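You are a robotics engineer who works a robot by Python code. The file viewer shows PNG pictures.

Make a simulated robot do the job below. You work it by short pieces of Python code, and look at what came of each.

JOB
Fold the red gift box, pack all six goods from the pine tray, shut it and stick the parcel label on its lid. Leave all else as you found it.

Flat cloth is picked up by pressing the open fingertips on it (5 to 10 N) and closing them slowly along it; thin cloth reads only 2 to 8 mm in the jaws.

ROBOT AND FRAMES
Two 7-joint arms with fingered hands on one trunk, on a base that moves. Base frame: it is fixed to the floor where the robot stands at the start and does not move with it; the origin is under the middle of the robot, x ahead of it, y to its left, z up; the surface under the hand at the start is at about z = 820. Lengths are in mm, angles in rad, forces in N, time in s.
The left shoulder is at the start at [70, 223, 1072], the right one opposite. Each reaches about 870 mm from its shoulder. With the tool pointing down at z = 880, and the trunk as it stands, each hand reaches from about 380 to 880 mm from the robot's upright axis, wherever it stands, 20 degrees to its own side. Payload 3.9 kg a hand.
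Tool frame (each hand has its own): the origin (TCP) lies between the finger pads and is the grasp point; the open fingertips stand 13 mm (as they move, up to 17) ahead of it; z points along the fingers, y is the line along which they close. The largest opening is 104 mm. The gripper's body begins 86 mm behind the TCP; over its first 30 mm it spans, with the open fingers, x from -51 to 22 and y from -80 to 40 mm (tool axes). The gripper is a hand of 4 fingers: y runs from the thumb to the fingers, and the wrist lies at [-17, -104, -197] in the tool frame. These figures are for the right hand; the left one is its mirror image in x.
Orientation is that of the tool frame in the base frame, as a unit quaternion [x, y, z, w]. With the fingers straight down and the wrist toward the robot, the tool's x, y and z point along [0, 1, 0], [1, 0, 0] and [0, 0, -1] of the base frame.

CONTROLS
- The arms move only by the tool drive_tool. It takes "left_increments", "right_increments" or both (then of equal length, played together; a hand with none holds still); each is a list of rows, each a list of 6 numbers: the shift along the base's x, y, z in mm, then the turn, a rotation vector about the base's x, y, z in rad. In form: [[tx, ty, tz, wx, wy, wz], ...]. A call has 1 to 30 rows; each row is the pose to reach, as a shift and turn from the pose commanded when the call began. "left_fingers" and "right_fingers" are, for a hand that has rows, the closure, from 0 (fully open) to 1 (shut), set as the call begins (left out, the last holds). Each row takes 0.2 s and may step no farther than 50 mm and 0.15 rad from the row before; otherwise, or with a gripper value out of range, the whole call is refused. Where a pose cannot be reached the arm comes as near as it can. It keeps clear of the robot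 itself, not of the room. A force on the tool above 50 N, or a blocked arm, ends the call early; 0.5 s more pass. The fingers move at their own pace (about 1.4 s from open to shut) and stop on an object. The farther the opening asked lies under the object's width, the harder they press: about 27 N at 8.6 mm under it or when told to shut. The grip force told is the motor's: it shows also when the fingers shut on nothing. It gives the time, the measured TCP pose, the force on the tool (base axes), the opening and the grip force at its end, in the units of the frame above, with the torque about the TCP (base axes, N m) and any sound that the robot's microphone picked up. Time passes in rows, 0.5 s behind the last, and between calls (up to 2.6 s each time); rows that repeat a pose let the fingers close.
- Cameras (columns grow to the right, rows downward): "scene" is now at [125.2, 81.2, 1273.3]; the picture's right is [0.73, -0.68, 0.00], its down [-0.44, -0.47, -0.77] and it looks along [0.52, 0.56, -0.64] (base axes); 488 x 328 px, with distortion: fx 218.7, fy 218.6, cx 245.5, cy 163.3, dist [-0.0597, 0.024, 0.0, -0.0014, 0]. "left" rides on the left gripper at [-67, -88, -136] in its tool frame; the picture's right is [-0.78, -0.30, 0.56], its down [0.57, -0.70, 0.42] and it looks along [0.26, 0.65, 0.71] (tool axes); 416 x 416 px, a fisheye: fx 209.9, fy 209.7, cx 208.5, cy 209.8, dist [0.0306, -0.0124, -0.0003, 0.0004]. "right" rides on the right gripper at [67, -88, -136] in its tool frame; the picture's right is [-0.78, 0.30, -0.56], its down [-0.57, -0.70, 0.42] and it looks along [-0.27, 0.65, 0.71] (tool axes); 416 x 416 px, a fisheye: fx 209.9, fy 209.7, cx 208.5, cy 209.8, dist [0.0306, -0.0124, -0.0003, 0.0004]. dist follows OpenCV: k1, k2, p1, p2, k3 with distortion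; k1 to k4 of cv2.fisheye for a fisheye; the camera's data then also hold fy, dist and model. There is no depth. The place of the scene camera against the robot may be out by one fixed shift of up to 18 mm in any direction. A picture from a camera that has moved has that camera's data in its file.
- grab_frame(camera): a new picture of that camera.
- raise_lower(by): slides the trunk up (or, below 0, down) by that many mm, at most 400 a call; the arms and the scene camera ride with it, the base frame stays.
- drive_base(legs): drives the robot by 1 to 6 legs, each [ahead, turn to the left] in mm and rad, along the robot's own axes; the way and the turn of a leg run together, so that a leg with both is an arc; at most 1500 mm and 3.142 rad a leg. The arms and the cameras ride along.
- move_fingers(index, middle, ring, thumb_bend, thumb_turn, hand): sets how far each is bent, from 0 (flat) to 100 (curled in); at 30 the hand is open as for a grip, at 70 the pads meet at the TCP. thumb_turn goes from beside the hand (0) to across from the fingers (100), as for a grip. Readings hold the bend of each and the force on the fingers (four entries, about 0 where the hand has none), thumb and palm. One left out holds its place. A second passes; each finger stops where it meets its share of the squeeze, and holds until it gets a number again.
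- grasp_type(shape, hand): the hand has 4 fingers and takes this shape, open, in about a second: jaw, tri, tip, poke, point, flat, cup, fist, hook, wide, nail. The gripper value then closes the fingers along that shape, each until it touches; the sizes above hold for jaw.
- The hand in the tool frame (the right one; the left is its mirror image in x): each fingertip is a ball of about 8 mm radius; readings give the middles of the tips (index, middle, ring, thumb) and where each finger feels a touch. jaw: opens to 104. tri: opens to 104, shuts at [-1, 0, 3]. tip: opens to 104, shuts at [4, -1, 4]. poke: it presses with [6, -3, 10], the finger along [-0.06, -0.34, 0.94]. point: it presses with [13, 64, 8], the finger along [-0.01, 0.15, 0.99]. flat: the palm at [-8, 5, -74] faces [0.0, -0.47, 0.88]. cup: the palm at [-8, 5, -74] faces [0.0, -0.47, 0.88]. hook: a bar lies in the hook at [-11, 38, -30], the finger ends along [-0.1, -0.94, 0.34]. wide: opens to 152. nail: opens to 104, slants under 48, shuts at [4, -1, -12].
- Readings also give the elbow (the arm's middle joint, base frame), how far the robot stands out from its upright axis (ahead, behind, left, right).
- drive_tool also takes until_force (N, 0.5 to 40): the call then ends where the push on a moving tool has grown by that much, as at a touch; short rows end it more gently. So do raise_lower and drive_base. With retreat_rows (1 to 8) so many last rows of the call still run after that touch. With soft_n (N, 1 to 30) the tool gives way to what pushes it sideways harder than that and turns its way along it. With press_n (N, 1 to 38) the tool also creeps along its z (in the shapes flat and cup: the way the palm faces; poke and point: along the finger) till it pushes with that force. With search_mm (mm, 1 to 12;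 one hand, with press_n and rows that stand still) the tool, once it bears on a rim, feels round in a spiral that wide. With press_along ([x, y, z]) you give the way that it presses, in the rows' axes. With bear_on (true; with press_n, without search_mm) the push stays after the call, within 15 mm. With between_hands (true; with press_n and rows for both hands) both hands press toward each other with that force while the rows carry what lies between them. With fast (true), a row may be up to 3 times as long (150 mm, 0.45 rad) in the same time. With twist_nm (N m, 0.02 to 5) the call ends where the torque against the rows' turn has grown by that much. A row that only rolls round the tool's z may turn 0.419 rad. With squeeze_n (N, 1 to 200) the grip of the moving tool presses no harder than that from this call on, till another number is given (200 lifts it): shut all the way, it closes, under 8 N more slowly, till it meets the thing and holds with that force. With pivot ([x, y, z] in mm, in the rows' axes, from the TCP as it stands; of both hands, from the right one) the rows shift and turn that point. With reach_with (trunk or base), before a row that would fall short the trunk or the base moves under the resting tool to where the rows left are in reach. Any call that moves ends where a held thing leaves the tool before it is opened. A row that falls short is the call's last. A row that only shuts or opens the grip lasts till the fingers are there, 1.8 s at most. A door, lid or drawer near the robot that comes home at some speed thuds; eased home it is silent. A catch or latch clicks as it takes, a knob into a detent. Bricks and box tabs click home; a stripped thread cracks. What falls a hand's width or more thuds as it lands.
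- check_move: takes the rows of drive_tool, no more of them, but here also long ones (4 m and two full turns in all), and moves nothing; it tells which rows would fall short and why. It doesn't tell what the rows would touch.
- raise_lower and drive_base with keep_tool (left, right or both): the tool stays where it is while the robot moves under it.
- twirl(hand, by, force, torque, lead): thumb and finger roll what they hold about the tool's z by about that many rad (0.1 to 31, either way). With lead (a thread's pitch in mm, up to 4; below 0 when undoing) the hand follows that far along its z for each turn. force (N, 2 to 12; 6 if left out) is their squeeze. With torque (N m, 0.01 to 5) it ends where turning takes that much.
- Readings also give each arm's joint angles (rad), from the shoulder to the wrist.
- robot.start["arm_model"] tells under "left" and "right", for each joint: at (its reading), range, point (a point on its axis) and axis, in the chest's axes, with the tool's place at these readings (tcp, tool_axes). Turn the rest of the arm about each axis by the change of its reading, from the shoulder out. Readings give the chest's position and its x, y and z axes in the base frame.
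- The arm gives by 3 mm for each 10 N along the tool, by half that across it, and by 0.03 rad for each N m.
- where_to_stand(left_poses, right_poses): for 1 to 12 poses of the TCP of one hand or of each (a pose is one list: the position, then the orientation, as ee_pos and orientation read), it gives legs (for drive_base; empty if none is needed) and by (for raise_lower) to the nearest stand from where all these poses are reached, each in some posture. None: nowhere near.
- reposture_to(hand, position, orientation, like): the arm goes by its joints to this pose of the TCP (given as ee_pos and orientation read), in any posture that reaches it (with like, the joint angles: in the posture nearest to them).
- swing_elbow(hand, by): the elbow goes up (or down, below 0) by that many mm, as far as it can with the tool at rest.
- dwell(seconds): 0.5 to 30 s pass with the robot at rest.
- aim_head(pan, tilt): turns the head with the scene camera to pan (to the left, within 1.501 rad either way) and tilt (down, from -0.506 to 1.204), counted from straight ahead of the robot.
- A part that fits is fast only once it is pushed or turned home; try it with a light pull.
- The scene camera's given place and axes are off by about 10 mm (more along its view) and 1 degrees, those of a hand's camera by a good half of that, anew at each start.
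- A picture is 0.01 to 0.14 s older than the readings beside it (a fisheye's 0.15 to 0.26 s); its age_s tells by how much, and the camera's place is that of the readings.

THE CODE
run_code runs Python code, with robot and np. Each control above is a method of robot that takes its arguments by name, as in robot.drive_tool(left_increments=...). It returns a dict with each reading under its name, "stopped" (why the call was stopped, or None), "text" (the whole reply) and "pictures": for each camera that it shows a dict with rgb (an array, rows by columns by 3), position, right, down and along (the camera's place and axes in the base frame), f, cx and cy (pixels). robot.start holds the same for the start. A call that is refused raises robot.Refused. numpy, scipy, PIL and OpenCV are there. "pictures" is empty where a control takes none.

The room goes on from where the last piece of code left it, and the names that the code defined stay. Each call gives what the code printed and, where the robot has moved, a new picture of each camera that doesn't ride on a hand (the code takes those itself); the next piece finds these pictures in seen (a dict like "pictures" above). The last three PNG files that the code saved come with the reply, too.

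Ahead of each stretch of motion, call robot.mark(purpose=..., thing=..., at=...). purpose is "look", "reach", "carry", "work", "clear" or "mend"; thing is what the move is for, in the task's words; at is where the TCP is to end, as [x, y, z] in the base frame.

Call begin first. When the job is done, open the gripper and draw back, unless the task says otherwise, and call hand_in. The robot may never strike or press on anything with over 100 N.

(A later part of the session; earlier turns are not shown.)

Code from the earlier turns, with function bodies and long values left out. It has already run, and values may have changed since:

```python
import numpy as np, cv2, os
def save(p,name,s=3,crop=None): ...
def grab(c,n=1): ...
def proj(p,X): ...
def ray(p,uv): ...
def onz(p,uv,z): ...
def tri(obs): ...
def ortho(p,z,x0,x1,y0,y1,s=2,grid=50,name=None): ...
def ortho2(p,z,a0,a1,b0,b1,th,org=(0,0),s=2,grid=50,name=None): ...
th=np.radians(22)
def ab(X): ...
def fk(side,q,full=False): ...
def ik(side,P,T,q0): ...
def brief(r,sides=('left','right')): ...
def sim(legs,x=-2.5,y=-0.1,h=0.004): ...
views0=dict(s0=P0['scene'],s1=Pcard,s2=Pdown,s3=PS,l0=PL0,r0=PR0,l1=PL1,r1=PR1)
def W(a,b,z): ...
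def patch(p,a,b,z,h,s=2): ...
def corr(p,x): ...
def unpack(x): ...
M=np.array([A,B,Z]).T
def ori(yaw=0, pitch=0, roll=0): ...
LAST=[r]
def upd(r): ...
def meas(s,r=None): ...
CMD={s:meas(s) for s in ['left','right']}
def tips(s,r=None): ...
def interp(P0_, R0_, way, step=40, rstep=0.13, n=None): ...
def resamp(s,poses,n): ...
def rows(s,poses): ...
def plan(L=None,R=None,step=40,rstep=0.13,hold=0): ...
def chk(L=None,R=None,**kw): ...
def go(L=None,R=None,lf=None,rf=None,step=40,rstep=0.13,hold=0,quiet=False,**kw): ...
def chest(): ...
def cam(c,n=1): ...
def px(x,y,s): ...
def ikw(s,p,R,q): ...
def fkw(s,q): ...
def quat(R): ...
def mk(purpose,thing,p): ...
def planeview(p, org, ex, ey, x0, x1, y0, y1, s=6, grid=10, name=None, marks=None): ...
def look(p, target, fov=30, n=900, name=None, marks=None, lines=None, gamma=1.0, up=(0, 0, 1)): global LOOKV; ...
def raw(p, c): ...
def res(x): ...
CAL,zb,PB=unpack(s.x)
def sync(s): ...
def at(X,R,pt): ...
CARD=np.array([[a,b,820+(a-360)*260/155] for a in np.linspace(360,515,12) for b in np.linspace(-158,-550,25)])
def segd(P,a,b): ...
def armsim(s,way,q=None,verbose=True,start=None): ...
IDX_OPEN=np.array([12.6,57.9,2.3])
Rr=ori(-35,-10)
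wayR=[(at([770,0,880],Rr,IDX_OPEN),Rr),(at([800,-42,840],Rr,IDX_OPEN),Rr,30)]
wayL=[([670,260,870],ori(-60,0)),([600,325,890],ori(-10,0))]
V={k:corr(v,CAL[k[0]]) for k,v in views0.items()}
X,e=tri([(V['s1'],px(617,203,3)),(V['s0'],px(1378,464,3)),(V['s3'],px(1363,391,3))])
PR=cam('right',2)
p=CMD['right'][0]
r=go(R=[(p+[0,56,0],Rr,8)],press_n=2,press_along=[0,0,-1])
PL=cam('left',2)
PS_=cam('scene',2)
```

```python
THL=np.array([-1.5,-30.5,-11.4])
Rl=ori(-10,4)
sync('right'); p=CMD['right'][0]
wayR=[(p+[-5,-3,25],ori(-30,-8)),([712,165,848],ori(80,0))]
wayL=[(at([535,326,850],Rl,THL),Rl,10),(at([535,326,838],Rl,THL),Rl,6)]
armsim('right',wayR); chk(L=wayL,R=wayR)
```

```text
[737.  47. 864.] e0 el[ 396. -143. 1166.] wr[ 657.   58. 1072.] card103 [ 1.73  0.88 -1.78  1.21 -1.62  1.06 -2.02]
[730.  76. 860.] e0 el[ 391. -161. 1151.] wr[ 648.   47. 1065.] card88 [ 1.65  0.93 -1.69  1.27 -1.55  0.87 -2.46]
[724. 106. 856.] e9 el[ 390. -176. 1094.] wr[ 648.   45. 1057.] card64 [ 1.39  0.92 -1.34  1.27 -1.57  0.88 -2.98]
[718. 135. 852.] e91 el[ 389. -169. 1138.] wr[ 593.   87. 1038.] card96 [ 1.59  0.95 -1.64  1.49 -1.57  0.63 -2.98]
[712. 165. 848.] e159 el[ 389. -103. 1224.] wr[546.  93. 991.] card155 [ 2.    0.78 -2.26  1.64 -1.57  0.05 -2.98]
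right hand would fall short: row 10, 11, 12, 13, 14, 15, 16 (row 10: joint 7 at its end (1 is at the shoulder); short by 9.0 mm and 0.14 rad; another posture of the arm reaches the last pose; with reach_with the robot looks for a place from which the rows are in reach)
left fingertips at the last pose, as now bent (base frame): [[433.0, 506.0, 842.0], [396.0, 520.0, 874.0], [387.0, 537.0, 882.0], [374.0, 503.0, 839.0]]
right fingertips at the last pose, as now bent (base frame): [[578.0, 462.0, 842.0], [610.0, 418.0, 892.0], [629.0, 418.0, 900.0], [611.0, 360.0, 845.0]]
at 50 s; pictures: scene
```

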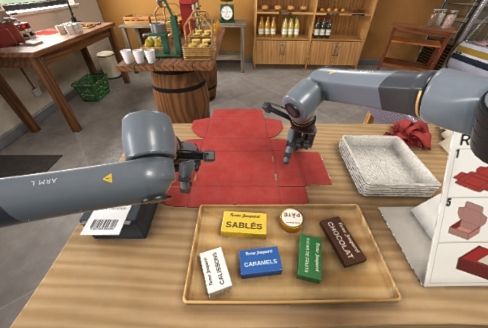

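```python
p1=CMD['right'][0]+[-10,0,50]; R1=ori(-20,-5)
q1=armsim('right',[(p1,R1)],verbose=False)
p2=np.array([712,150,890.]); R2_=ori(80,0)
q2,e=ikw('right',p2,R2_,[1.7,0.95,-1.7,1.3,1.9,-0.7,-0.6]); print(np.round(q1,2),np.round(q2,2),e)
HP={'right':np.array([[12,58,10],[0,-60,10],[80,-90,-140],[-51,40,-86],[-17,-104,-197.]]),'left':np.array([[-12,58,10],[0,-60,10],[-80,-90,-140],[51,40,-86],[17,-104,-197.]])}
for f in np.linspace(0,1,9):
    p,R_,pts=fkw('right',q1*(1-f)+q2*f); print(np.round(p+HP['right']@R_.T).astype(int).tolist(),np.round(pts[3]),round(segd(CARD,pts[3],pts[5])))
```

```text
[ 1.77  0.93 -1.78  1.28 -1.65  1.07 -2.02] [ 1.61  0.8  -1.47  1.27  2.22 -0.98 -0.78] 1.7606214329603612e-12
[[791, 32, 875], [677, 60, 885], [688, 141, 1037], [761, -24, 972], [647, 53, 1095]] [ 387. -152. 1181.] 112
[[778, 171, 916], [670, 201, 955], [699, 172, 1123], [741, 72, 964], [646, 73, 1122]] [ 390. -149. 1176.] 120
[[793, 252, 1008], [701, 273, 1080], [732, 147, 1193], [734, 153, 1001], [653, 79, 1150]] [ 393. -146. 1171.] 123
[[839, 260, 1096], [771, 257, 1193], [770, 85, 1214], [748, 198, 1060], [666, 73, 1170]] [ 396. -143. 1165.] 122
[[895, 212, 1128], [854, 174, 1233], [791, 23, 1178], [781, 201, 1108], [684, 60, 1177]] [ 399. -141. 1160.] 117
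[[927, 153, 1086], [910, 79, 1177], [779, -9, 1108], [818, 179, 1118], [701, 45, 1170]] [ 402. -138. 1154.] 109
[[909, 126, 996], [904, 25, 1057], [734, -1, 1043], [839, 154, 1085], [713, 35, 1148]] [ 404. -135. 1149.] 100
[[830, 150, 909], [827, 34, 937], [672, 35, 1014], [825, 152, 1025], [717, 34, 1118]] [ 407. -132. 1143.] 93
[[710, 209, 880], [702, 91, 880], [618, 75, 1030], [769, 181, 976], [711, 45, 1087]] [ 409. -129. 1137.] 90
at 50 s; pictures: none, as the robot has not moved
```

```python
mk('reach','floor and front wall of the red gift box',p2)
r=go(L=wayL,R=[(p1,R1,20)],quiet=True)
try:
    r=upd(robot.reposture_to(hand='right',position=[float(v) for v in M@p2],orientation=quat(R2_),like=[float(v) for v in q2])); CMD['right']=(p2,R2_)
except robot.Refused as e: print('refused',e)
brief(r); print(r['right_joint angles'],ab(r['right_elbow'])); print(np.round(tips('left'),1))
PL=cam('left',2); ortho2(PL,822,500,660,240,400,th,s=5,grid=10,name='b.png');
PR=cam('right',2); look(PR,tips('left')[3],30,900,'a.png',marks=tips('left')[[0,3]],gamma=0.7);
```

```text
t 56.1 stopped stopped (right hand): the arm was blocked (forearm on something outside); the commanded pose is now the measured one
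left abz [566.7 322.7 829.5] F [-0.   1.   0.6] T [0.04, -0.01, 0.0] w 41.7 gf 0.0 ff [0.0, 0.0, 0.0, 0.0, 0.0, 0.0]
right abz [ 755.2  182.1 1058. ] F [-0.2 -0.1  0.2] T [0.0, -0.01, 0.0] w 97.1 gf 0.1 ff [0.0, 0.0, 0.1, 0.0, 0.0, 0.0]
  > the right forearm leant on something, up to 52 N
  > hardest press of base, trunk or arm so far: 50 N
  > stops so far: 1
  > stopped (right hand): the arm was blocked (forearm on something outside); the commanded pose is now the measured one
[1.656, 1.119, -1.766, 1.562, -0.079, 0.326, -1.504] [ 358.7 -206.  1161.6]
[[591.4 307.8 843.5]
 [563.1 334.7 874.9]
 [562.  354.9 882.9]
 [535.4 326.9 840.7]]
at 57 s; hardest press of base, trunk or arm so far: 50 N; pictures: scene, b.png, a.png
```

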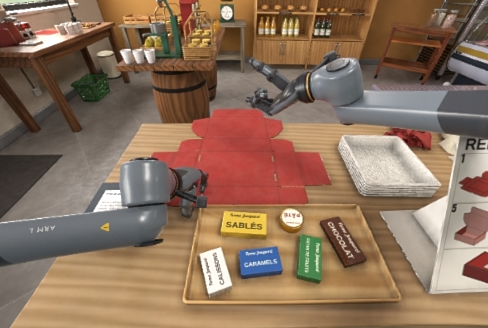

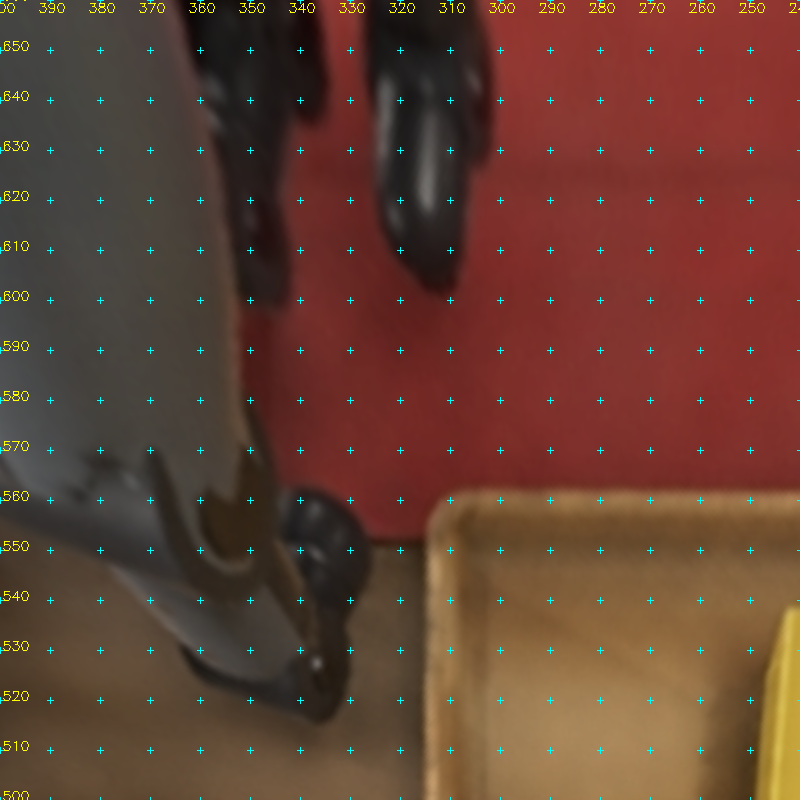

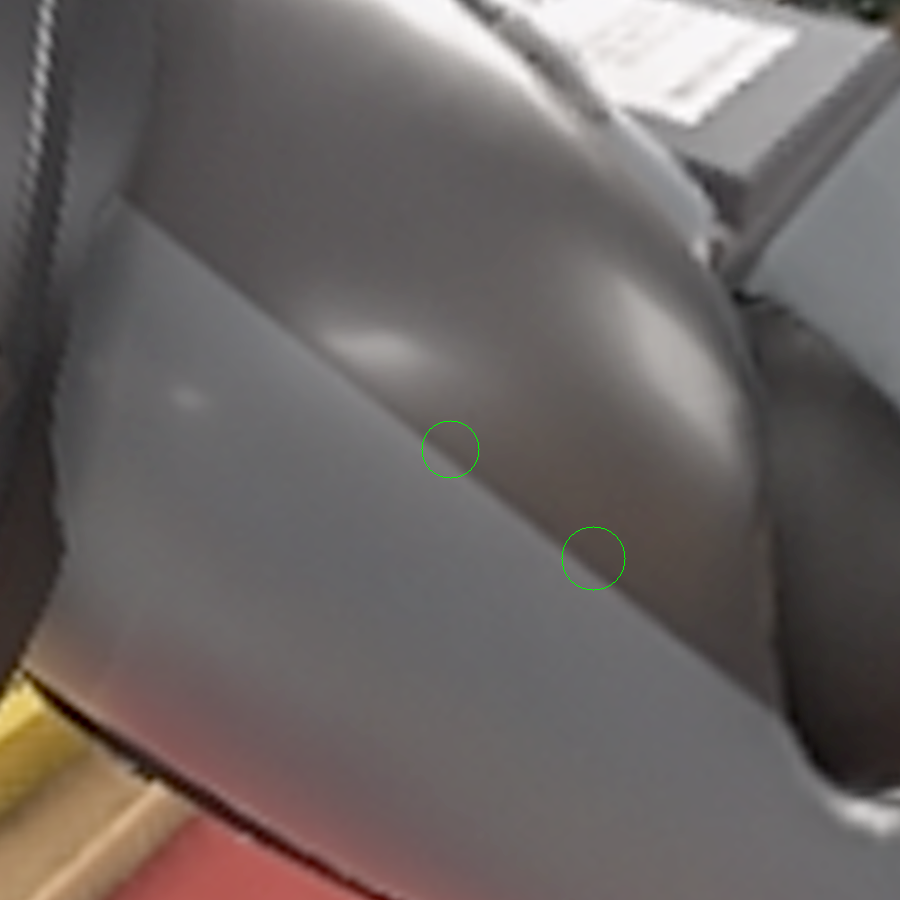

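```python
print(r['text'][-900:])
q=np.array(r['right_joint angles']); p,R_,pts=fkw('right',q); print(np.round(pts)); 
CARD=np.array([[a,b,820+(a-355)*264/148] for a in np.linspace(355,503,12) for b in np.linspace(-153,-550,25)])
print(segd(CARD,pts[3],pts[5]),segd(CARD,pts[4],pts[5]))
S=cam('scene',3)
a=np.hstack([S['rgb'][60:328,300:488],PS_['rgb'][60:328,300:488]]); save(a,'a.png',4)
```

```text
, -0.01, 0.0]
right_gripper_width: 97.1
right_gripper_force: 0.1
right_shape: nail
right_bend: [31.0, 93.0, 95.0, 35.0, 97.0]
right_finger forces: [0.0, 0.0, 0.1, 0.0, 0.0, 0.0]
right_fingertips: [[11.8, 58.9, 2.5], [-10.9, -3.7, -45.5], [-29.5, -7.2, -54.2], [0.4, -60.4, 0.7]]
right_joint angles: [1.656, 1.119, -1.766, 1.562, -0.079, 0.326, -1.504]
right_elbow: [409.7, -56.6, 1161.6]
the right forearm leant on something, up to 52 N
trunk travel left (down, up): [-525.0, 415.0]
robot x, y, heading: [-25.8, 199.4, 0.379]
stands out: [740.0, 235.0, 537.0, 475.0]
chest position: [-23.7, 199.5, 1071.4]
chest axes: [[0.93, 0.3676, -0.0001], [-0.3676, 0.93, -0.0003], [0.0, 0.0003, 1.0]]
head pan, tilt: [0.0, 0.721]
hardest press of base, trunk or arm so far: 50 N
stops so far: 1
stopped (right hand): the arm was blocked (forearm on something outside); the commanded pose is now the measured one
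[[ 121.   40. 1072.]
 [ 141.  -23. 1093.]
 [ 200.  -83. 1116.]
 [ 359. -204. 1162.]
 [ 459. -160. 1135.]
 [ 632.    5. 1114.]
 [ 658.   48. 1091.]]
74.14762194869728 53.574833135820775
at 59 s; hardest press of base, trunk or arm so far: 50 N; pictures: a.png
```

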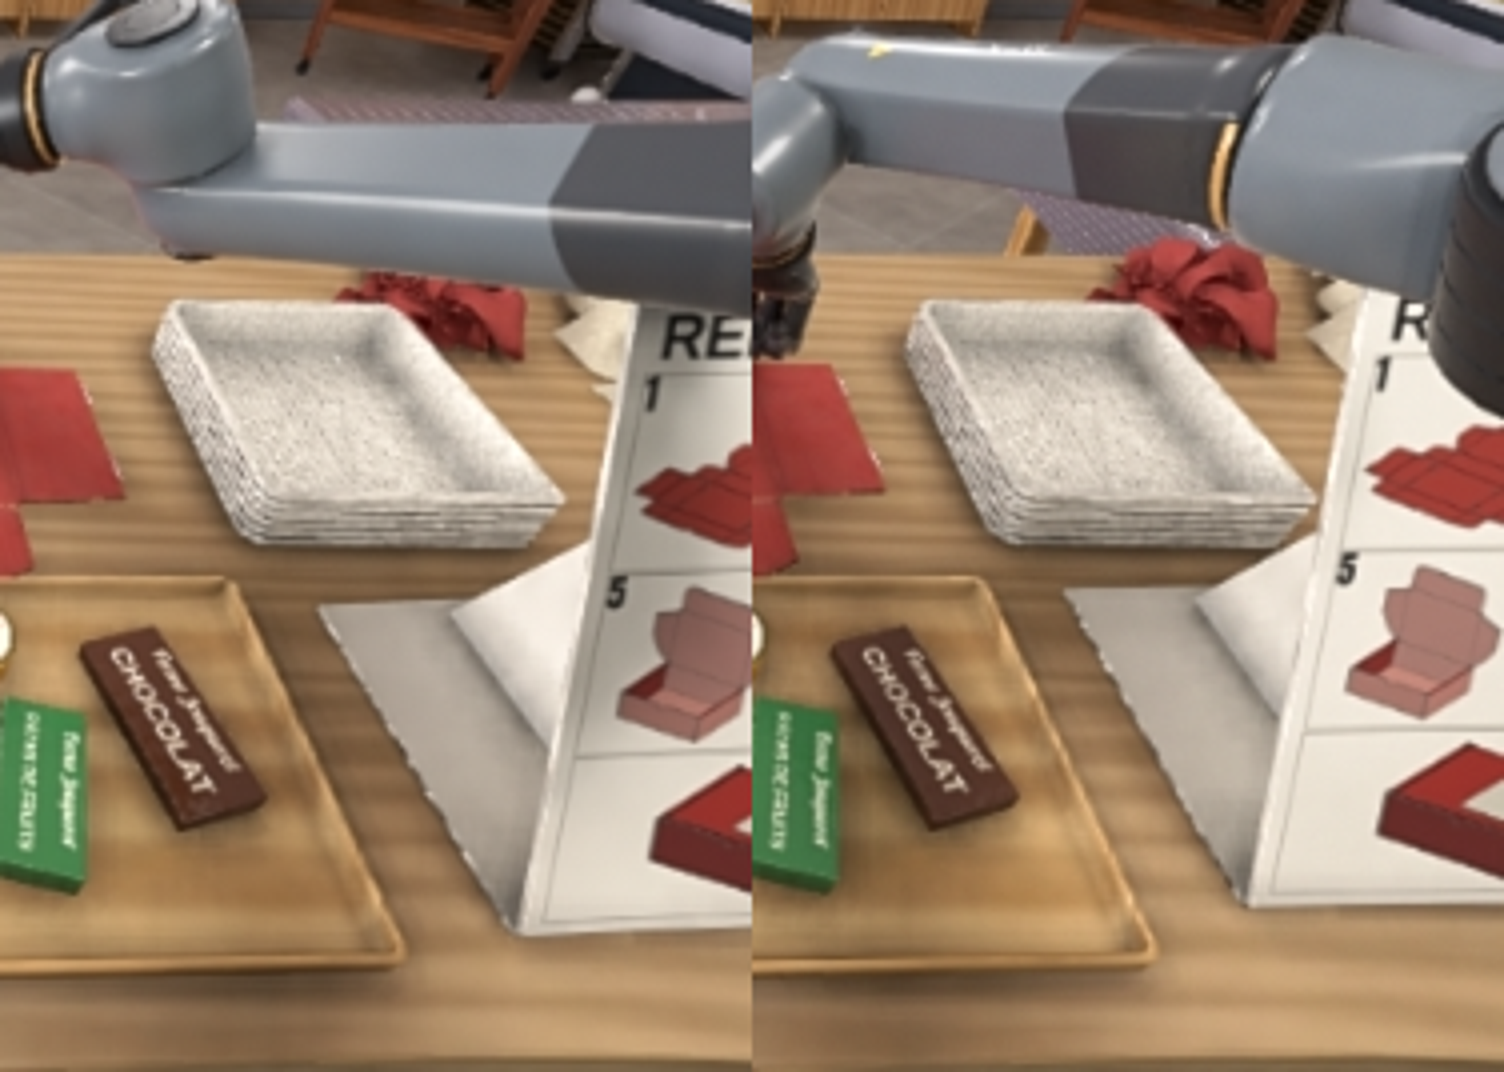

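```python
mk('mend','right forearm off the card stand',meas('right')[0]+[0,0,70])
r=upd(robot.raise_lower(by=70,keep_tool='left')); brief(r); print(r['chest position'],ab(r['left_elbow']),ab(r['right_elbow']))
CMD['right']=meas('right'); sync('left')
S=cam('scene',2)
print(ab(onz(S,px(0,0,1),820))*0, 'card foot now:'); 
CARD=np.array([[a,b,820+(a-343)*264/150] for a in np.linspace(343,493,12) for b in np.linspace(-152,-550,25)])
def armsim(s,way,q=None,verbose=True,start=None,poses=None):
    c,Rc=chest(); q=np.array(LAST[0][s+'_joint angles']) if q is None else q
    out=[]
    for p,R in (poses or interp(*(start or CMD[s]),[w[:2] for w in way],step=50,rstep=0.15)):
        q,e=ik(s,Rc.T@(M@p-c),Rc.T@M@R,q)
        P_,T_,pts=fkw(s,q)
        d=min(segd(CARD,pts[4],pts[5]),segd(CARD,pts[3],pts[4]),segd(CARD,pts[1],pts[3]))
        out.append(f"{np.round(p)} e{e:.0f} el{np.round(pts[3])} wr{np.round(pts[5])} card{d:.0f} {np.round(q,2)}")
    if verbose: print('\n'.join(out if verbose==2 else out[::-1][::max(1,len(out)//4)][::-1]))
    return q
qn=np.array(r['right_joint angles'])
p2=np.array([712,160,900.])
q2,e=ikw('right',p2,R2_,[1.75,0.8,-1.9,1.3,2.4,-0.7,-0.9]); print(np.round(qn,2),np.round(q2,2),e)
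poses=[fkw('right',qn*(1-f)+q2*f)[:2] for f in np.linspace(0,1,25)[1:]]
armsim('right',None,verbose=2,poses=poses)
```

```text
t 60.4 stopped None
left abz [566.7 322.6 827.8] F [ 0.1  0.2 -0.8] T [-0.03, -0.01, -0.02] w 41.7 gf 0.1 ff [0.1, 0.1, 0.0, 0.1, 0.0, 0.0]
right abz [ 756.3  182.4 1128.6] F [-0.8 -0.6 -1. ] T [-0.01, 0.04, 0.05] w 97.1 gf 0.0 ff [0.0, 0.1, 0.1, 0.0, 0.0, 0.0]
  > hardest press of base, trunk or arm so far: 50 N
  > stops so far: 1
[-22.8, 199.0, 1140.6] [ 281.1  658.  1077.3] [ 359.1 -203.9 1234.2]
[0. 0. 0.] card foot now:
[ 1.66  1.12 -1.77  1.56 -0.08  0.33 -1.5 ] [ 1.7   0.7  -1.76  1.2   2.49 -0.82 -0.95] 1.3257010269289513e-12
[ 775.  175. 1138.] e0 el[ 362. -202. 1229.] wr[ 639.    4. 1188.] card118 [ 1.65  1.11 -1.75  1.54 -0.02  0.29 -1.44]
[ 793.  167. 1145.] e0 el[ 366. -198. 1226.] wr[ 646.    4. 1189.] card117 [ 1.64  1.09 -1.73  1.51  0.04  0.25 -1.38]
[ 810.  158. 1149.] e0 el[ 370. -195. 1224.] wr[ 653.    4. 1189.] card116 [ 1.63  1.07 -1.72  1.49  0.1   0.2  -1.32]
[ 827.  147. 1150.] e0 el[ 373. -191. 1222.] wr[ 660.    4. 1189.] card115 [ 1.63  1.05 -1.72  1.46  0.16  0.16 -1.25]
[ 842.  136. 1148.] e0 el[ 376. -186. 1222.] wr[ 667.    4. 1189.] card115 [ 1.64  1.03 -1.73  1.44  0.22  0.12 -1.18]
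[ 855.  125. 1143.] e0 el[ 379. -181. 1223.] wr[ 673.    4. 1187.] card116 [ 1.65  1.01 -1.75  1.42  0.28  0.08 -1.1 ]
[ 867.  113. 1135.] e0 el[ 382. -176. 1226.] wr[ 679.    4. 1185.] card118 [ 1.66  0.99 -1.78  1.4   0.35  0.05 -1.03]
[ 876.  102. 1125.] e0 el[ 384. -170. 1229.] wr[ 684.    4. 1183.] card121 [ 1.69  0.98 -1.82  1.38  0.43  0.02 -0.95]
[ 883.   91. 1112.] e0 el[ 387. -164. 1234.] wr[ 689.    4. 1180.] card125 [ 1.72  0.95 -1.88  1.36  0.51 -0.   -0.87]
[ 888.   82. 1097.] e0 el[ 389. -156. 1241.] wr[ 694.    4. 1176.] card131 [ 1.76  0.93 -1.95  1.35  0.61 -0.02 -0.8 ]
[ 890.   74. 1080.] e0 el[ 391. -146. 1250.] wr[ 699.    5. 1172.] card138 [ 1.8   0.9  -2.03  1.34  0.71 -0.02 -0.72]
[ 889.   68. 1062.] e0 el[ 393. -134. 1260.] wr[ 703.    6. 1167.] card148 [ 1.86  0.86 -2.13  1.33  0.83 -0.01 -0.64]
[ 886.   64. 1044.] e0 el[ 395. -116. 1272.] wr[ 706.    7. 1162.] card161 [ 1.92  0.8  -2.26  1.32  0.95  0.02 -0.53]
[ 880.   62. 1024.] e0 el[ 397.  -93. 1285.] wr[ 709.    9. 1157.] card176 [ 1.99  0.72 -2.42  1.31  1.05  0.09 -0.38]
[ 872.   62. 1005.] e0 el[ 399.  -76. 1289.] wr[ 711.   11. 1151.] card183 [ 2.03  0.66 -2.55  1.28  0.97  0.18 -0.1 ]
[861.  64. 986.] e0 el[ 403.  -80. 1279.] wr[ 713.   14. 1145.] card174 [ 1.99  0.66 -2.55  1.21  0.61  0.25  0.35]
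[848.  69. 968.] e0 el[ 406.  -79. 1273.] wr[ 715.   17. 1139.] card171 [ 1.97  0.65 -2.55  1.17  0.45  0.32  0.63]
[833.  76. 952.] e0 el[ 408.  -77. 1268.] wr[ 715.   21. 1133.] card168 [ 1.95  0.64 -2.55  1.14  0.36  0.39  0.82]
[816.  86. 937.] e0 el[ 410.  -74. 1264.] wr[ 716.   25. 1127.] card166 [ 1.94  0.62 -2.55  1.13  0.32  0.46  0.97]
[797.  97. 924.] e0 el[ 412.  -71. 1261.] wr[ 716.   30. 1121.] card165 [ 1.93  0.61 -2.55  1.12  0.31  0.53  1.09]
[777. 111. 914.] e0 el[ 414.  -68. 1258.] wr[ 715.   35. 1114.] card164 [ 1.92  0.6  -2.55  1.12  0.32  0.6   1.19]
[756. 126. 906.] e0 el[ 415.  -64. 1255.] wr[ 714.   41. 1108.] card164 [ 1.92  0.58 -2.55  1.12  0.35  0.66  1.28]
[734. 142. 901.] e0 el[ 416.  -61. 1253.] wr[ 712.   47. 1102.] card165 [ 1.91  0.57 -2.55  1.13  0.38  0.73  1.36]
[712. 160. 900.] e0 el[ 417.  -58. 1251.] wr[ 711.   54. 1097.] card165 [ 1.91  0.55 -2.54  1.14  0.41  0.79  1.43]
at 61 s; hardest press of base, trunk or arm so far: 50 N; pictures: scene
```

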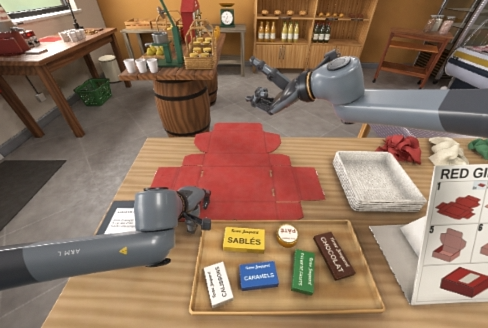

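```python
qm=np.array([1.68,0.95,-1.78,1.55,0.5,-0.55,-1.3])
qs=[qn*(1-f)+qm*f for f in np.linspace(0,1,9)[1:]]
qs[:4]=[q_+np.array([0,0,0,0,-0.15*np.sin(np.pi*(i+1)/5),0,0]) for i,q_ in enumerate(qs[:4])]
qs+=[qm*(1-f)+q2*f for f in np.linspace(0,1,19)[1:]]
poses=[fkw('right',q_)[:2] for q_ in qs]
armsim('right',None,verbose=2,poses=poses)
print(min((p+HP['right']@R_.T)[:,2].min() for p,R_ in poses))
wayR=[(p,R_,49) for p,R_ in poses]
print(len(plan(R=wayR,rstep=0.145)['right'])); chk(R=wayR,rstep=0.145);
```

```text
[ 771.  180. 1131.] e0 el[ 363. -200. 1232.] wr[ 631.   14. 1183.] card120 [ 1.67  1.1  -1.77  1.56 -0.08  0.22 -1.49]
[ 787.  177. 1136.] e0 el[ 367. -195. 1231.] wr[ 632.   24. 1181.] card120 [ 1.67  1.08 -1.77  1.56 -0.07  0.11 -1.45]
[ 805.  168. 1141.] e0 el[ 371. -190. 1230.] wr[ 634.   31. 1180.] card120 [ 1.67  1.06 -1.77  1.55 -0.03  0.   -1.4 ]
[ 825.  153. 1142.] e0 el[ 375. -184. 1232.] wr[ 639.   36. 1179.] card122 [ 1.68  1.03 -1.79  1.54  0.05 -0.09 -1.32]
[ 843.  132. 1135.] e0 el[ 378. -177. 1238.] wr[ 645.   39. 1178.] card126 [ 1.72  1.01 -1.84  1.53  0.17 -0.19 -1.23]
[ 853.  117. 1128.] e0 el[ 381. -169. 1243.] wr[ 647.   46. 1175.] card131 [ 1.75  0.99 -1.88  1.53  0.26 -0.29 -1.19]
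[ 860.  101. 1118.] e0 el[ 384. -161. 1248.] wr[ 649.   53. 1172.] card136 [ 1.78  0.96 -1.92  1.54  0.36 -0.39 -1.16]
[ 864.   85. 1106.] e0 el[ 387. -154. 1252.] wr[ 651.   60. 1169.] card141 [ 1.8   0.93 -1.95  1.54  0.46 -0.49 -1.14]
[ 868.   74. 1092.] e0 el[ 389. -150. 1252.] wr[ 659.   57. 1168.] card143 [ 1.8   0.92 -1.96  1.52  0.58 -0.49 -1.13]
[ 870.   65. 1076.] e0 el[ 391. -145. 1253.] wr[ 666.   55. 1166.] card144 [ 1.81  0.9  -1.97  1.51  0.71 -0.5  -1.12]
[ 870.   56. 1060.] e0 el[ 393. -141. 1252.] wr[ 673.   52. 1164.] card145 [ 1.81  0.89 -1.97  1.49  0.84 -0.51 -1.12]
[ 868.   50. 1043.] e0 el[ 395. -138. 1251.] wr[ 679.   50. 1162.] card146 [ 1.8   0.87 -1.96  1.47  0.97 -0.52 -1.12]
[ 865.   45. 1027.] e0 el[ 397. -135. 1248.] wr[ 685.   47. 1159.] card147 [ 1.8   0.86 -1.95  1.45  1.1  -0.54 -1.12]
[ 859.   42. 1010.] e0 el[ 399. -133. 1245.] wr[ 690.   45. 1155.] card146 [ 1.78  0.85 -1.92  1.43  1.22 -0.56 -1.13]
[852.  42. 993.] e0 el[ 401. -131. 1240.] wr[ 695.   43. 1151.] card145 [ 1.77  0.84 -1.89  1.41  1.33 -0.59 -1.13]
[843.  43. 977.] e0 el[ 403. -129. 1235.] wr[ 699.   42. 1147.] card143 [ 1.75  0.83 -1.86  1.39  1.44 -0.62 -1.13]
[833.  46. 962.] e0 el[ 405. -128. 1230.] wr[ 702.   41. 1143.] card140 [ 1.72  0.82 -1.83  1.37  1.53 -0.65 -1.12]
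[822.  52. 948.] e0 el[ 407. -127. 1224.] wr[ 705.   40. 1138.] card137 [ 1.7   0.81 -1.79  1.35  1.62 -0.69 -1.11]
[810.  59. 935.] e0 el[ 409. -126. 1218.] wr[ 708.   40. 1133.] card134 [ 1.68  0.8  -1.75  1.33  1.7  -0.72 -1.08]
[797.  69. 924.] e0 el[ 410. -125. 1213.] wr[ 710.   40. 1127.] card130 [ 1.66  0.79 -1.72  1.32  1.78 -0.75 -1.06]
[783.  80. 914.] e0 el[ 411. -124. 1207.] wr[ 711.   41. 1122.] card127 [ 1.64  0.78 -1.68  1.3   1.86 -0.78 -1.02]
[769.  93. 907.] e0 el[ 413. -123. 1202.] wr[ 712.   42. 1117.] card124 [ 1.62  0.77 -1.65  1.29  1.93 -0.81 -0.99]
[754. 108. 902.] e0 el[ 414. -123. 1196.] wr[ 712.   44. 1111.] card120 [ 1.6   0.76 -1.62  1.27  2.   -0.83 -0.95]
[740. 124. 899.] e0 el[ 415. -122. 1191.] wr[ 712.   47. 1106.] card117 [ 1.58  0.75 -1.58  1.26  2.07 -0.86 -0.91]
[726. 142. 898.] e0 el[ 416. -121. 1186.] wr[ 711.   50. 1101.] card114 [ 1.56  0.75 -1.55  1.25  2.13 -0.87 -0.86]
[712. 160. 900.] e0 el[ 416. -120. 1181.] wr[ 711.   54. 1097.] card111 [ 1.54  0.74 -1.51  1.24  2.2  -0.89 -0.82]
877.9305228652015
28
every row is in reach
right fingertips at the last pose, as now bent (base frame): [[576.0, 469.0, 897.0], [611.0, 414.0, 946.0], [630.0, 414.0, 954.0], [612.0, 356.0, 899.0]]
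at 63 s; hardest press of base, trunk or arm so far: 50 N; pictures: scene
```

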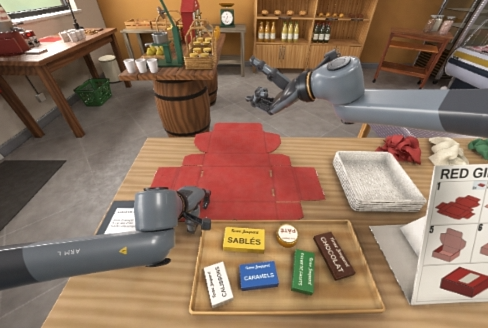

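```python
mk('reach','floor of the red gift box',[712,165,845])
r=go(R=wayR+[([712,165,848],ori(80,0),20)],rstep=0.145)
print(r['right_joint angles'],ab(r['right_elbow'])); print(np.round(tips('left'),1)); print(np.round(tips('right'),1))
PR=cam('right',3); look(PR,tips('left')[3]+[10,0,0],22,900,'a.png',marks=tips('left')[[0,3]],gamma=0.7); save(PR,'b.png',2.5)
```

```text
t 69.7 stopped None
right abz [711.4 164.7 846.4] F [ 0.9  0.6 -0.2] T [0.03, 0.03, -0.03] w 97.1 gf 0.2 ff [0.0, 0.1, 0.0, 0.1, 0.0, 0.1]
  > right joints allow a turn about the tool's z of: [0.524, -0.524]
  > hardest press of base, trunk or arm so far: 50 N
  > stops so far: 1
[1.473, 0.668, -1.552, 1.183, 2.203, -0.82, -0.871] [ 420.9 -109.  1158.5]
[[591.  307.7 842.8]
 [562.7 334.5 874.2]
 [561.6 354.8 882.2]
 [535.  326.7 840. ]]
[[710.1 224.8 844.1]
 [721.6 159.  891.8]
 [739.4 152.3 900.5]
 [700.4 105.3 845.6]]
at 70 s; hardest press of base, trunk or arm so far: 50 N; pictures: scene, a.png, b.png
```

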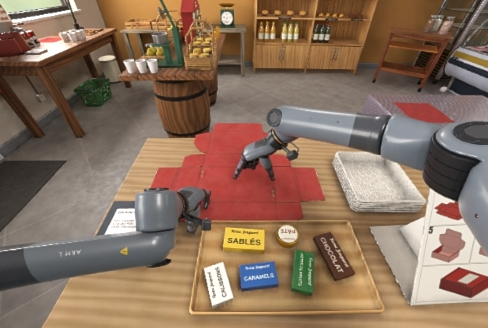

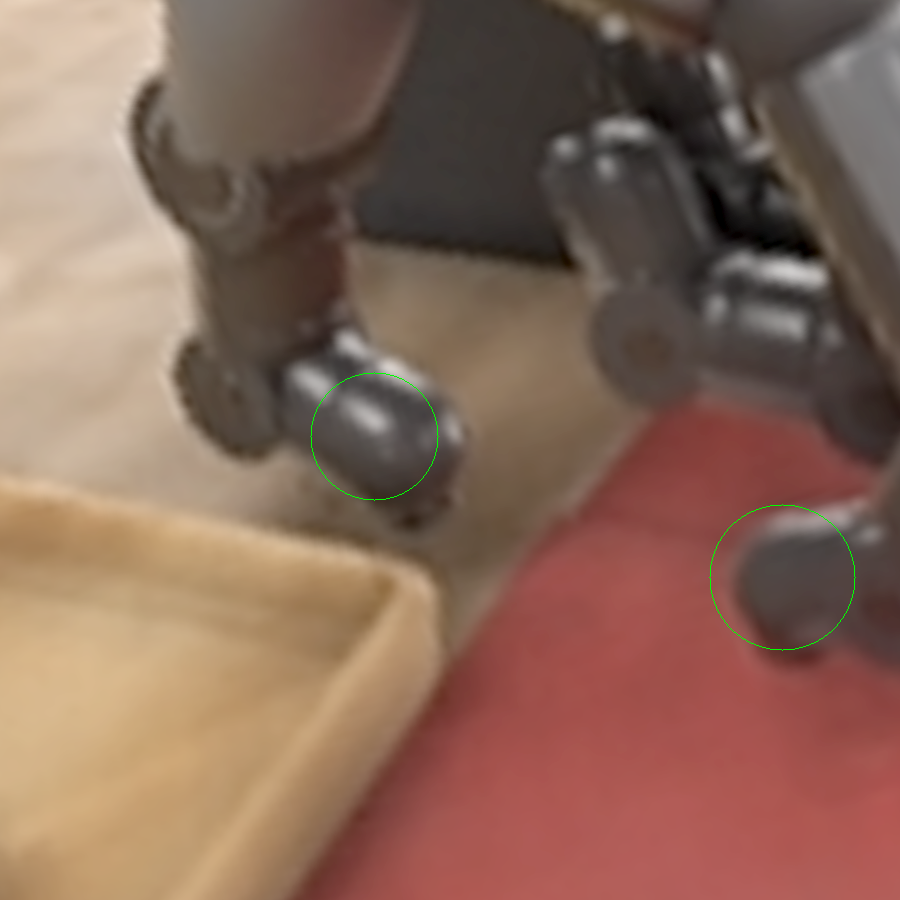

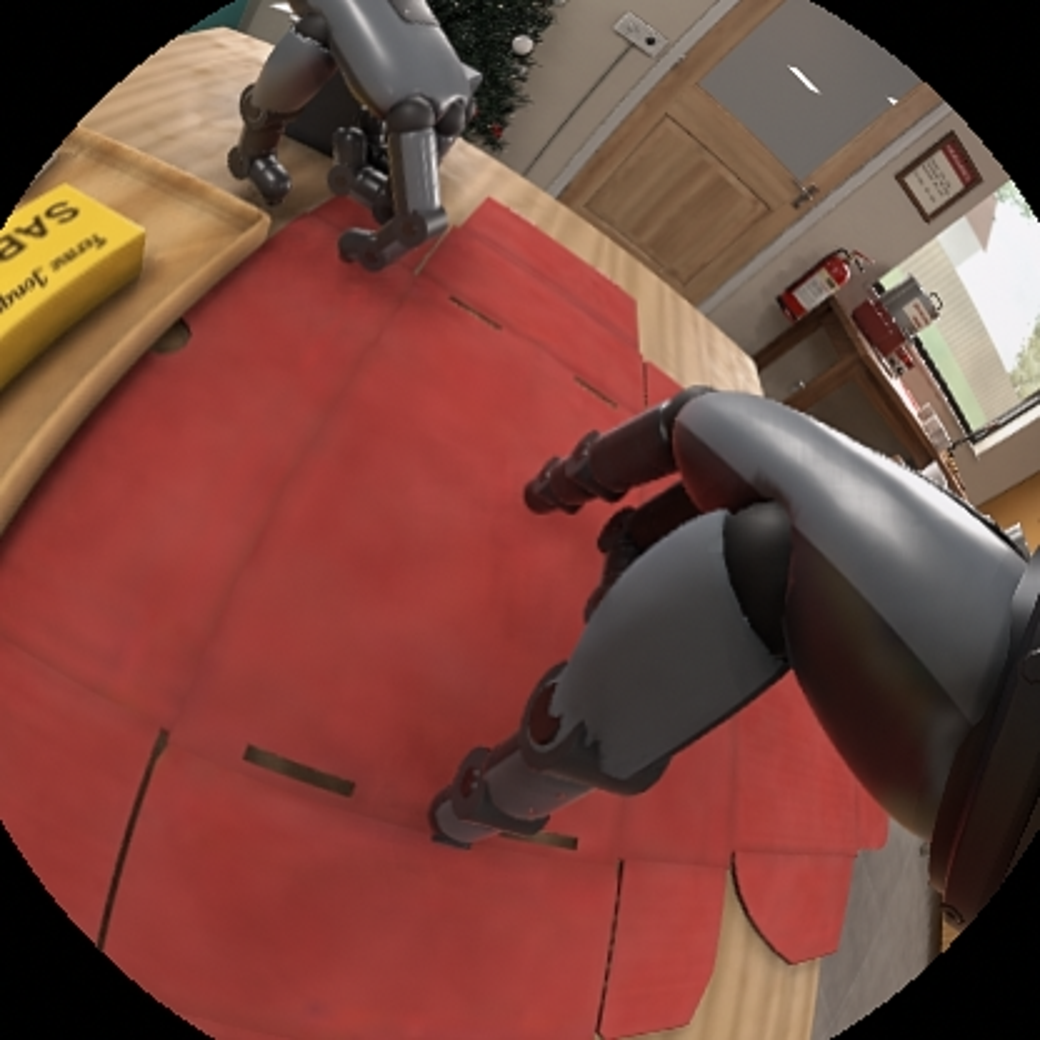

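```python
def touch(s,r=None):
    r=r or LAST[0]; p,R_=meas(s,r); t=r.get(s+'_touch')
    return t
mk('work','front wall of the red gift box (nail under its edge)',at([551,324,829],Rl,THL))
p=CMD['left'][0]
r=go(L=[(p+[2,-1,-8],Rl,8),(p+[2,-1,-15],Rl,1.5)],until_force=2.5)
print(np.round(tips('left')[[0,3]],1),touch('left'))
p=CMD['left'][0]
r=go(L=[(p,Rl),(p+[14,0,0],Rl,2)],press_n=3,press_along=[0,0,-1])
print(np.round(tips('left')[[0,3]],1),touch('left'))
PR=cam('right',3); look(PR,tips('left')[3]+[10,0,0],22,900,'a.png',marks=tips('left')[[0,3]],gamma=0.7); ortho2(PR,822,520,800,60,420,th,s=3,grid=10,name='b.png');
```

```text
t 71.6 stopped stopped in row 6 (left hand): the force on the tool changed by as much as was asked; the commanded pose now lies on the row's line, as far along as the tool got
left abz [569.5 321.2 817.6] F [-0.4 -0.4  0.6] T [-0.02, 0.02, 0.0] w 41.8 gf 0.0 ff [0.4, 0.0, 0.0, 0.0, 0.3, 0.0]
  > left_touch: [-, -, -, [-0.6, -29.9, -3.8]]
  > left joints allow a turn about the tool's z of: [0.873, -1.745]
  > hardest press of base, trunk or arm so far: 50 N
  > stops so far: 1
  > stopped in row 6 (left hand): the force on the tool changed by as much as was asked; the commanded pose now lies on the row's line, as far along as the tool got
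[[594.2 306.4 831.6]
 [538.2 325.5 828.8]] [None, None, None, [-0.6, -29.9, -3.8]]
t 73.6 stopped None
left abz [582.5 322.9 817.5] F [-1.3 -0.3  1.9] T [0.02, 0.0, 0.0] w 41.7 gf 0.0 ff [1.7, 0.0, 0.1, 0.1, 1.4, 0.0]
  > left_touch: [[-13.8, 22.8, -4.0], -, -, [2.8, -25.1, -5.1]]
  > left joints allow a turn about the tool's z of: [0.873, -1.745]
  > hardest press of base, trunk or arm so far: 50 N
  > stops so far: 1
[[607.1 308.1 831.5]
 [552.4 328.4 828.9]] [[-13.8, 22.8, -4.0], None, None, [2.8, -25.1, -5.1]]
at 74 s; hardest press of base, trunk or arm so far: 50 N; pictures: scene, a.png, b.png
```

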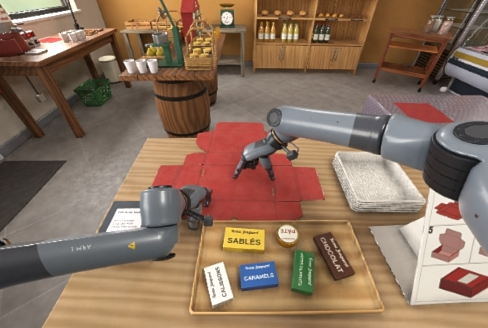

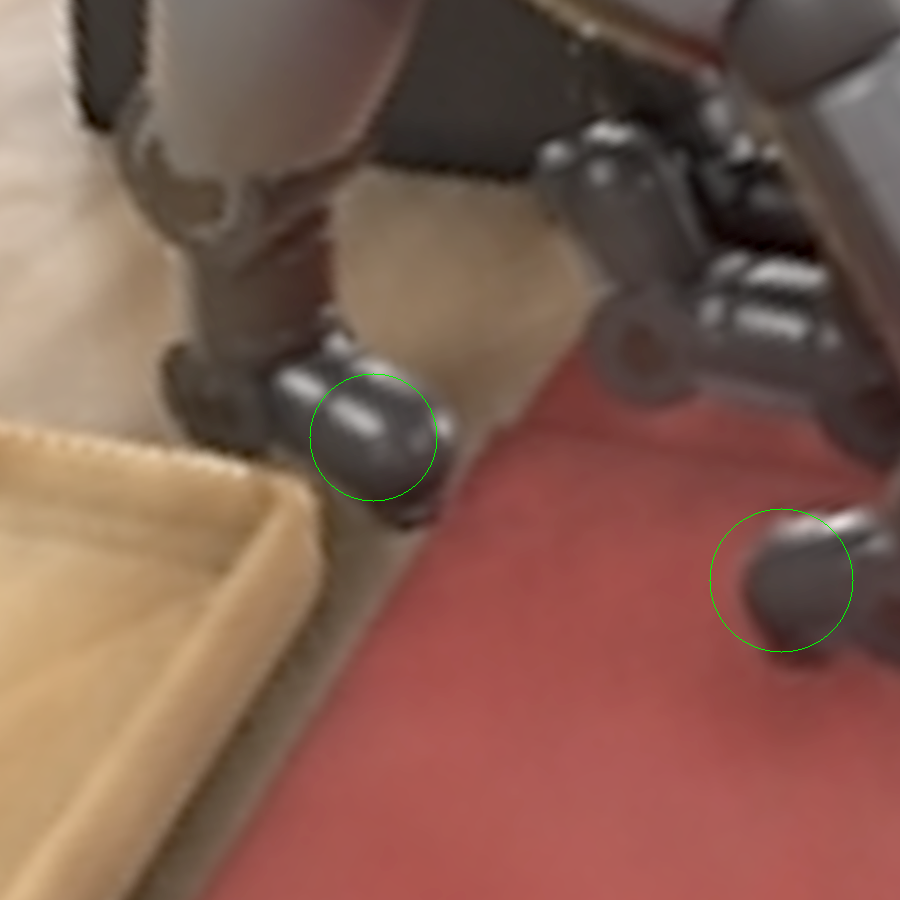

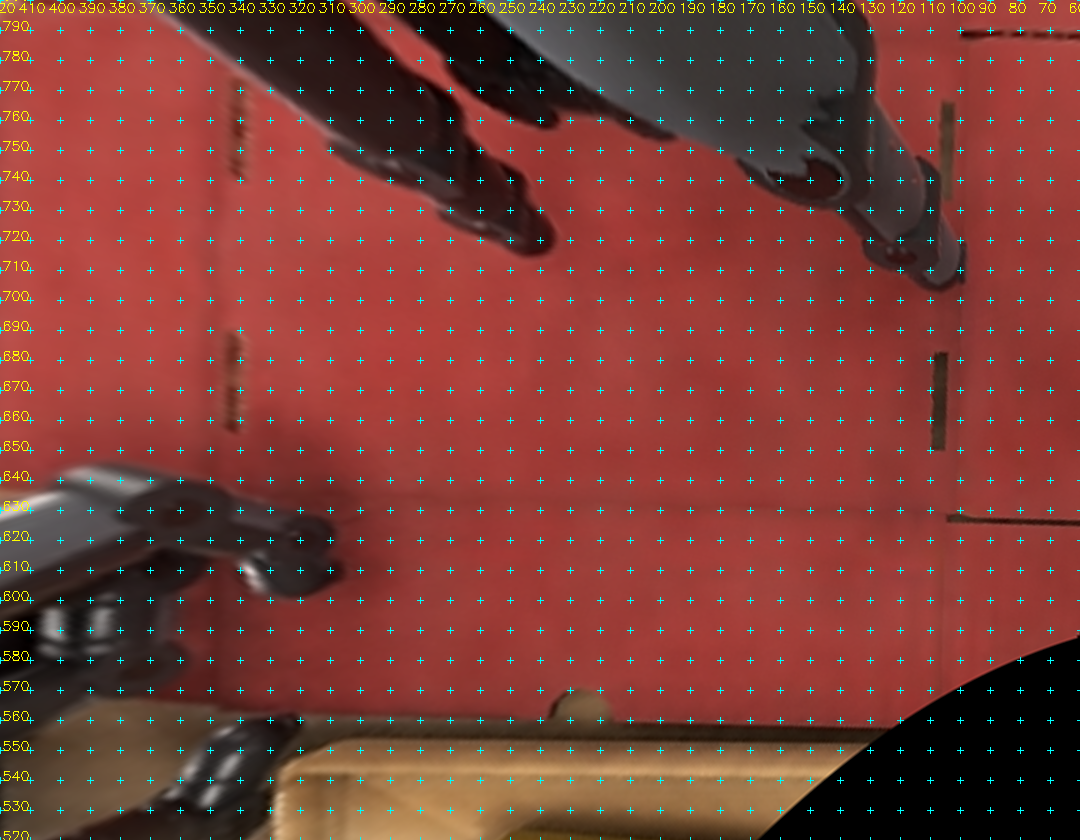

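```python
mk('work','floor of the red gift box (hold down)',[711,209,833])
Rh=ori(70,-0.5)
r=go(R=[([711,209,838],Rh,25)],quiet=True); p=CMD['right'][0]
r=go(R=[(p+[0,0,-3],Rh,1.5)]+[(p+[0,0,-3],Rh)]*3,press_n=22,bear_on=True)
print(np.round(tips('right')[[0,3]],1))
mk('work','front wall of the red gift box (nail under its edge)',at([556,328,829],Rl,THL))
p=CMD['left'][0]
r=go(L=[(p,Rl),(p+[4,0,0],Rl,1)],hold=1,press_n=5,press_along=[0,0,-1])
print(np.round(tips('left')[[0,3]],1),r['left_fingertips'])
PR=cam('right',3); look(PR,tips('left')[3]+[10,0,0],18,900,'a.png',marks=tips('left')[[0,3]],gamma=0.7); ortho2(PR,822,520,800,60,420,th,s=3,grid=10,name='b.png');
```

```text
t 75.9 stopped None
right abz [710.5 210.7 829.9] F [-2.7 -1.6 20.6] T [0.13, 0.19, 0.05] w 103.5 gf 0.1 ff [12.1, 0.0, 0.0, 0.1, 8.7, 0.0]
  > left_mean force: [0.03, -0.12, 0.22]
  > right_mean force: [-1.72, -2.64, 17.81]
  > right_still pressing with: 22
  > right_touch: [[11.1, 58.0, 8.5], -, -, [-0.7, -61.6, 6.5]]
  > right joints allow a turn about the tool's z of: [0.175, -0.524]
  > hardest press of base, trunk or arm so far: 50 N
  > stops so far: 1
[[719.7 270.1 827.8]
 [689.  153.3 828.1]]
t 77.6 stopped None
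left abz [582.8 319.3 817. ] F [-4.2 -0.6  6. ] T [-0.02, 0.06, 0.02] w 41.3 gf 0.1 ff [2.0, 0.1, 0.1, 0.0, 5.6, 0.0]
  > left_touch: [[-14.4, 21.9, -3.8], -, -, [1.8, -27.1, -5.6]]
  > right_still pressing with: 22
  > right_touch: [[14.3, 61.0, 8.0], -, -, [0.3, -61.5, 7.3]]
  > left joints allow a turn about the tool's z of: [0.873, -1.745]
  > hardest press of base, trunk or arm so far: 50 N
  > stops so far: 1
[[606.4 304.5 830.7]
 [551.7 323.3 828.1]] [[-10.6, 26.7, -11.9], [11.1, -2.7, -45.7], [30.9, -6.7, -54.0], [-1.5, -30.5, -13.2]]
at 78 s; hardest press of base, trunk or arm so far: 50 N; pictures: scene, a.png, b.png
```

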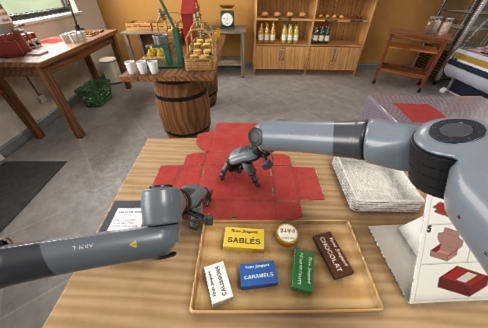

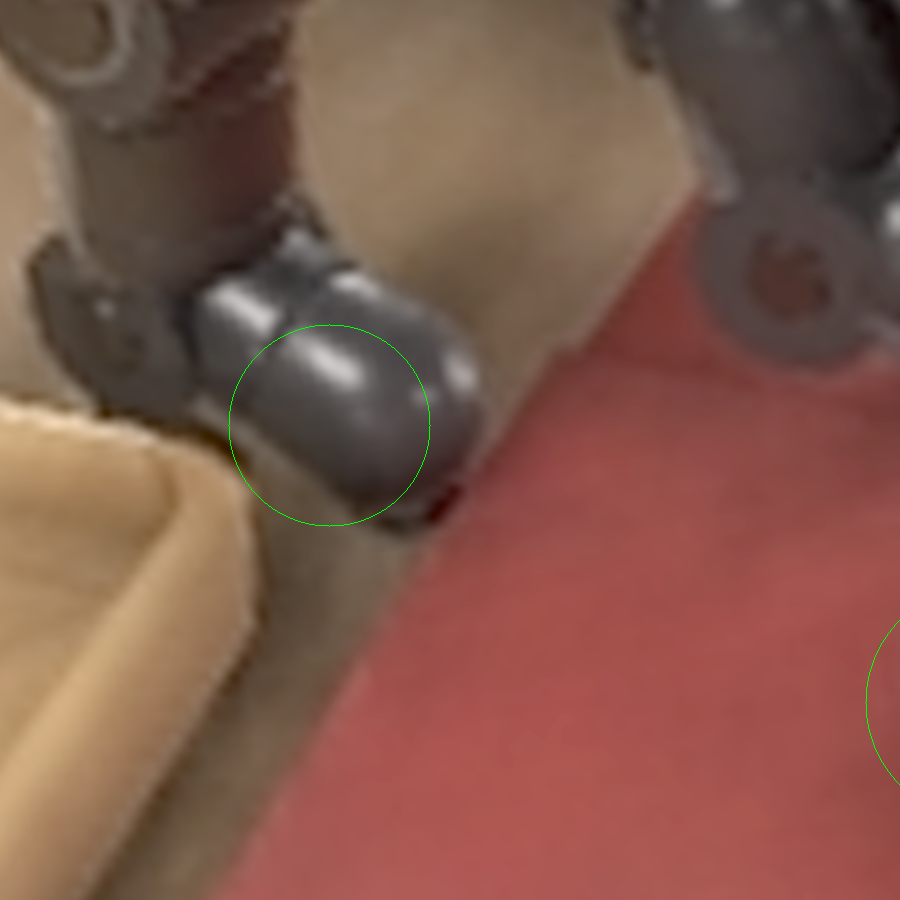

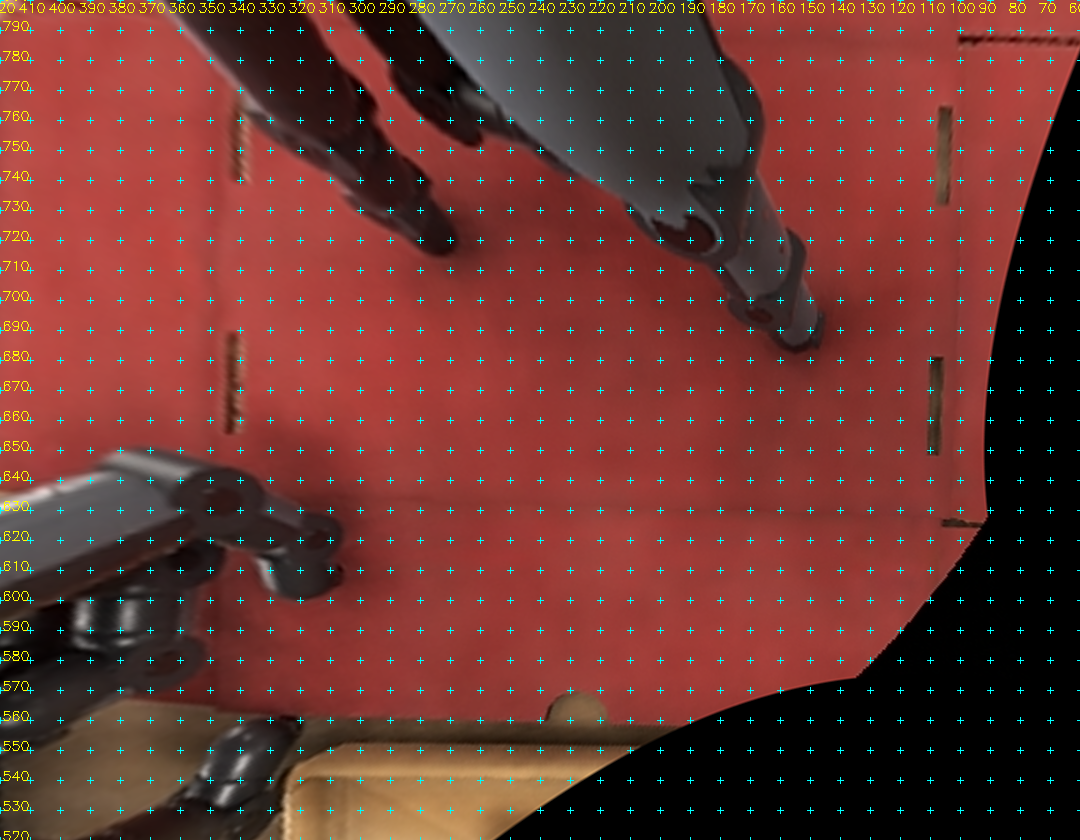

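```python
mk('work','front wall of the red gift box (raise)',CMD['left'][0]+[6,0,26])
p=CMD['left'][0]
r=go(L=[(p+[3,0,2],Rl,2),(p+[4,0,10],Rl,3),(p+[6,0,26],Rl,4)])
print(np.round(tips('left')[[0,3]],1),r['left_fingertips'])
PR=cam('right',3); look(PR,tips('left')[3]+[20,0,-10],30,900,'a.png',marks=tips('left')[[0,3]],gamma=0.7);
```

```text
t 80.9 stopped None
left abz [591.4 321.5 840.3] F [-0.3  0.9  0.1] T [0.0, 0.02, 0.0] w 41.4 gf 0.1 ff [0.0, 0.0, 0.0, 0.1, 0.0, 0.0]
  > right_still pressing with: 22
  > right_touch: [[15.8, 59.0, 9.6], -, -, [2.2, -64.3, 6.8]]
  > left joints allow a turn about the tool's z of: [4.014, -1.745]
  > hardest press of base, trunk or arm so far: 50 N
  > stops so far: 1
[[615.  306.6 854. ]
 [562.  324.9 850.7]] [[-10.6, 26.7, -11.9], [11.1, -2.7, -45.7], [30.9, -6.7, -54.0], [-1.6, -28.8, -12.4]]
at 81 s; hardest press of base, trunk or arm so far: 50 N; pictures: scene, a.png
```

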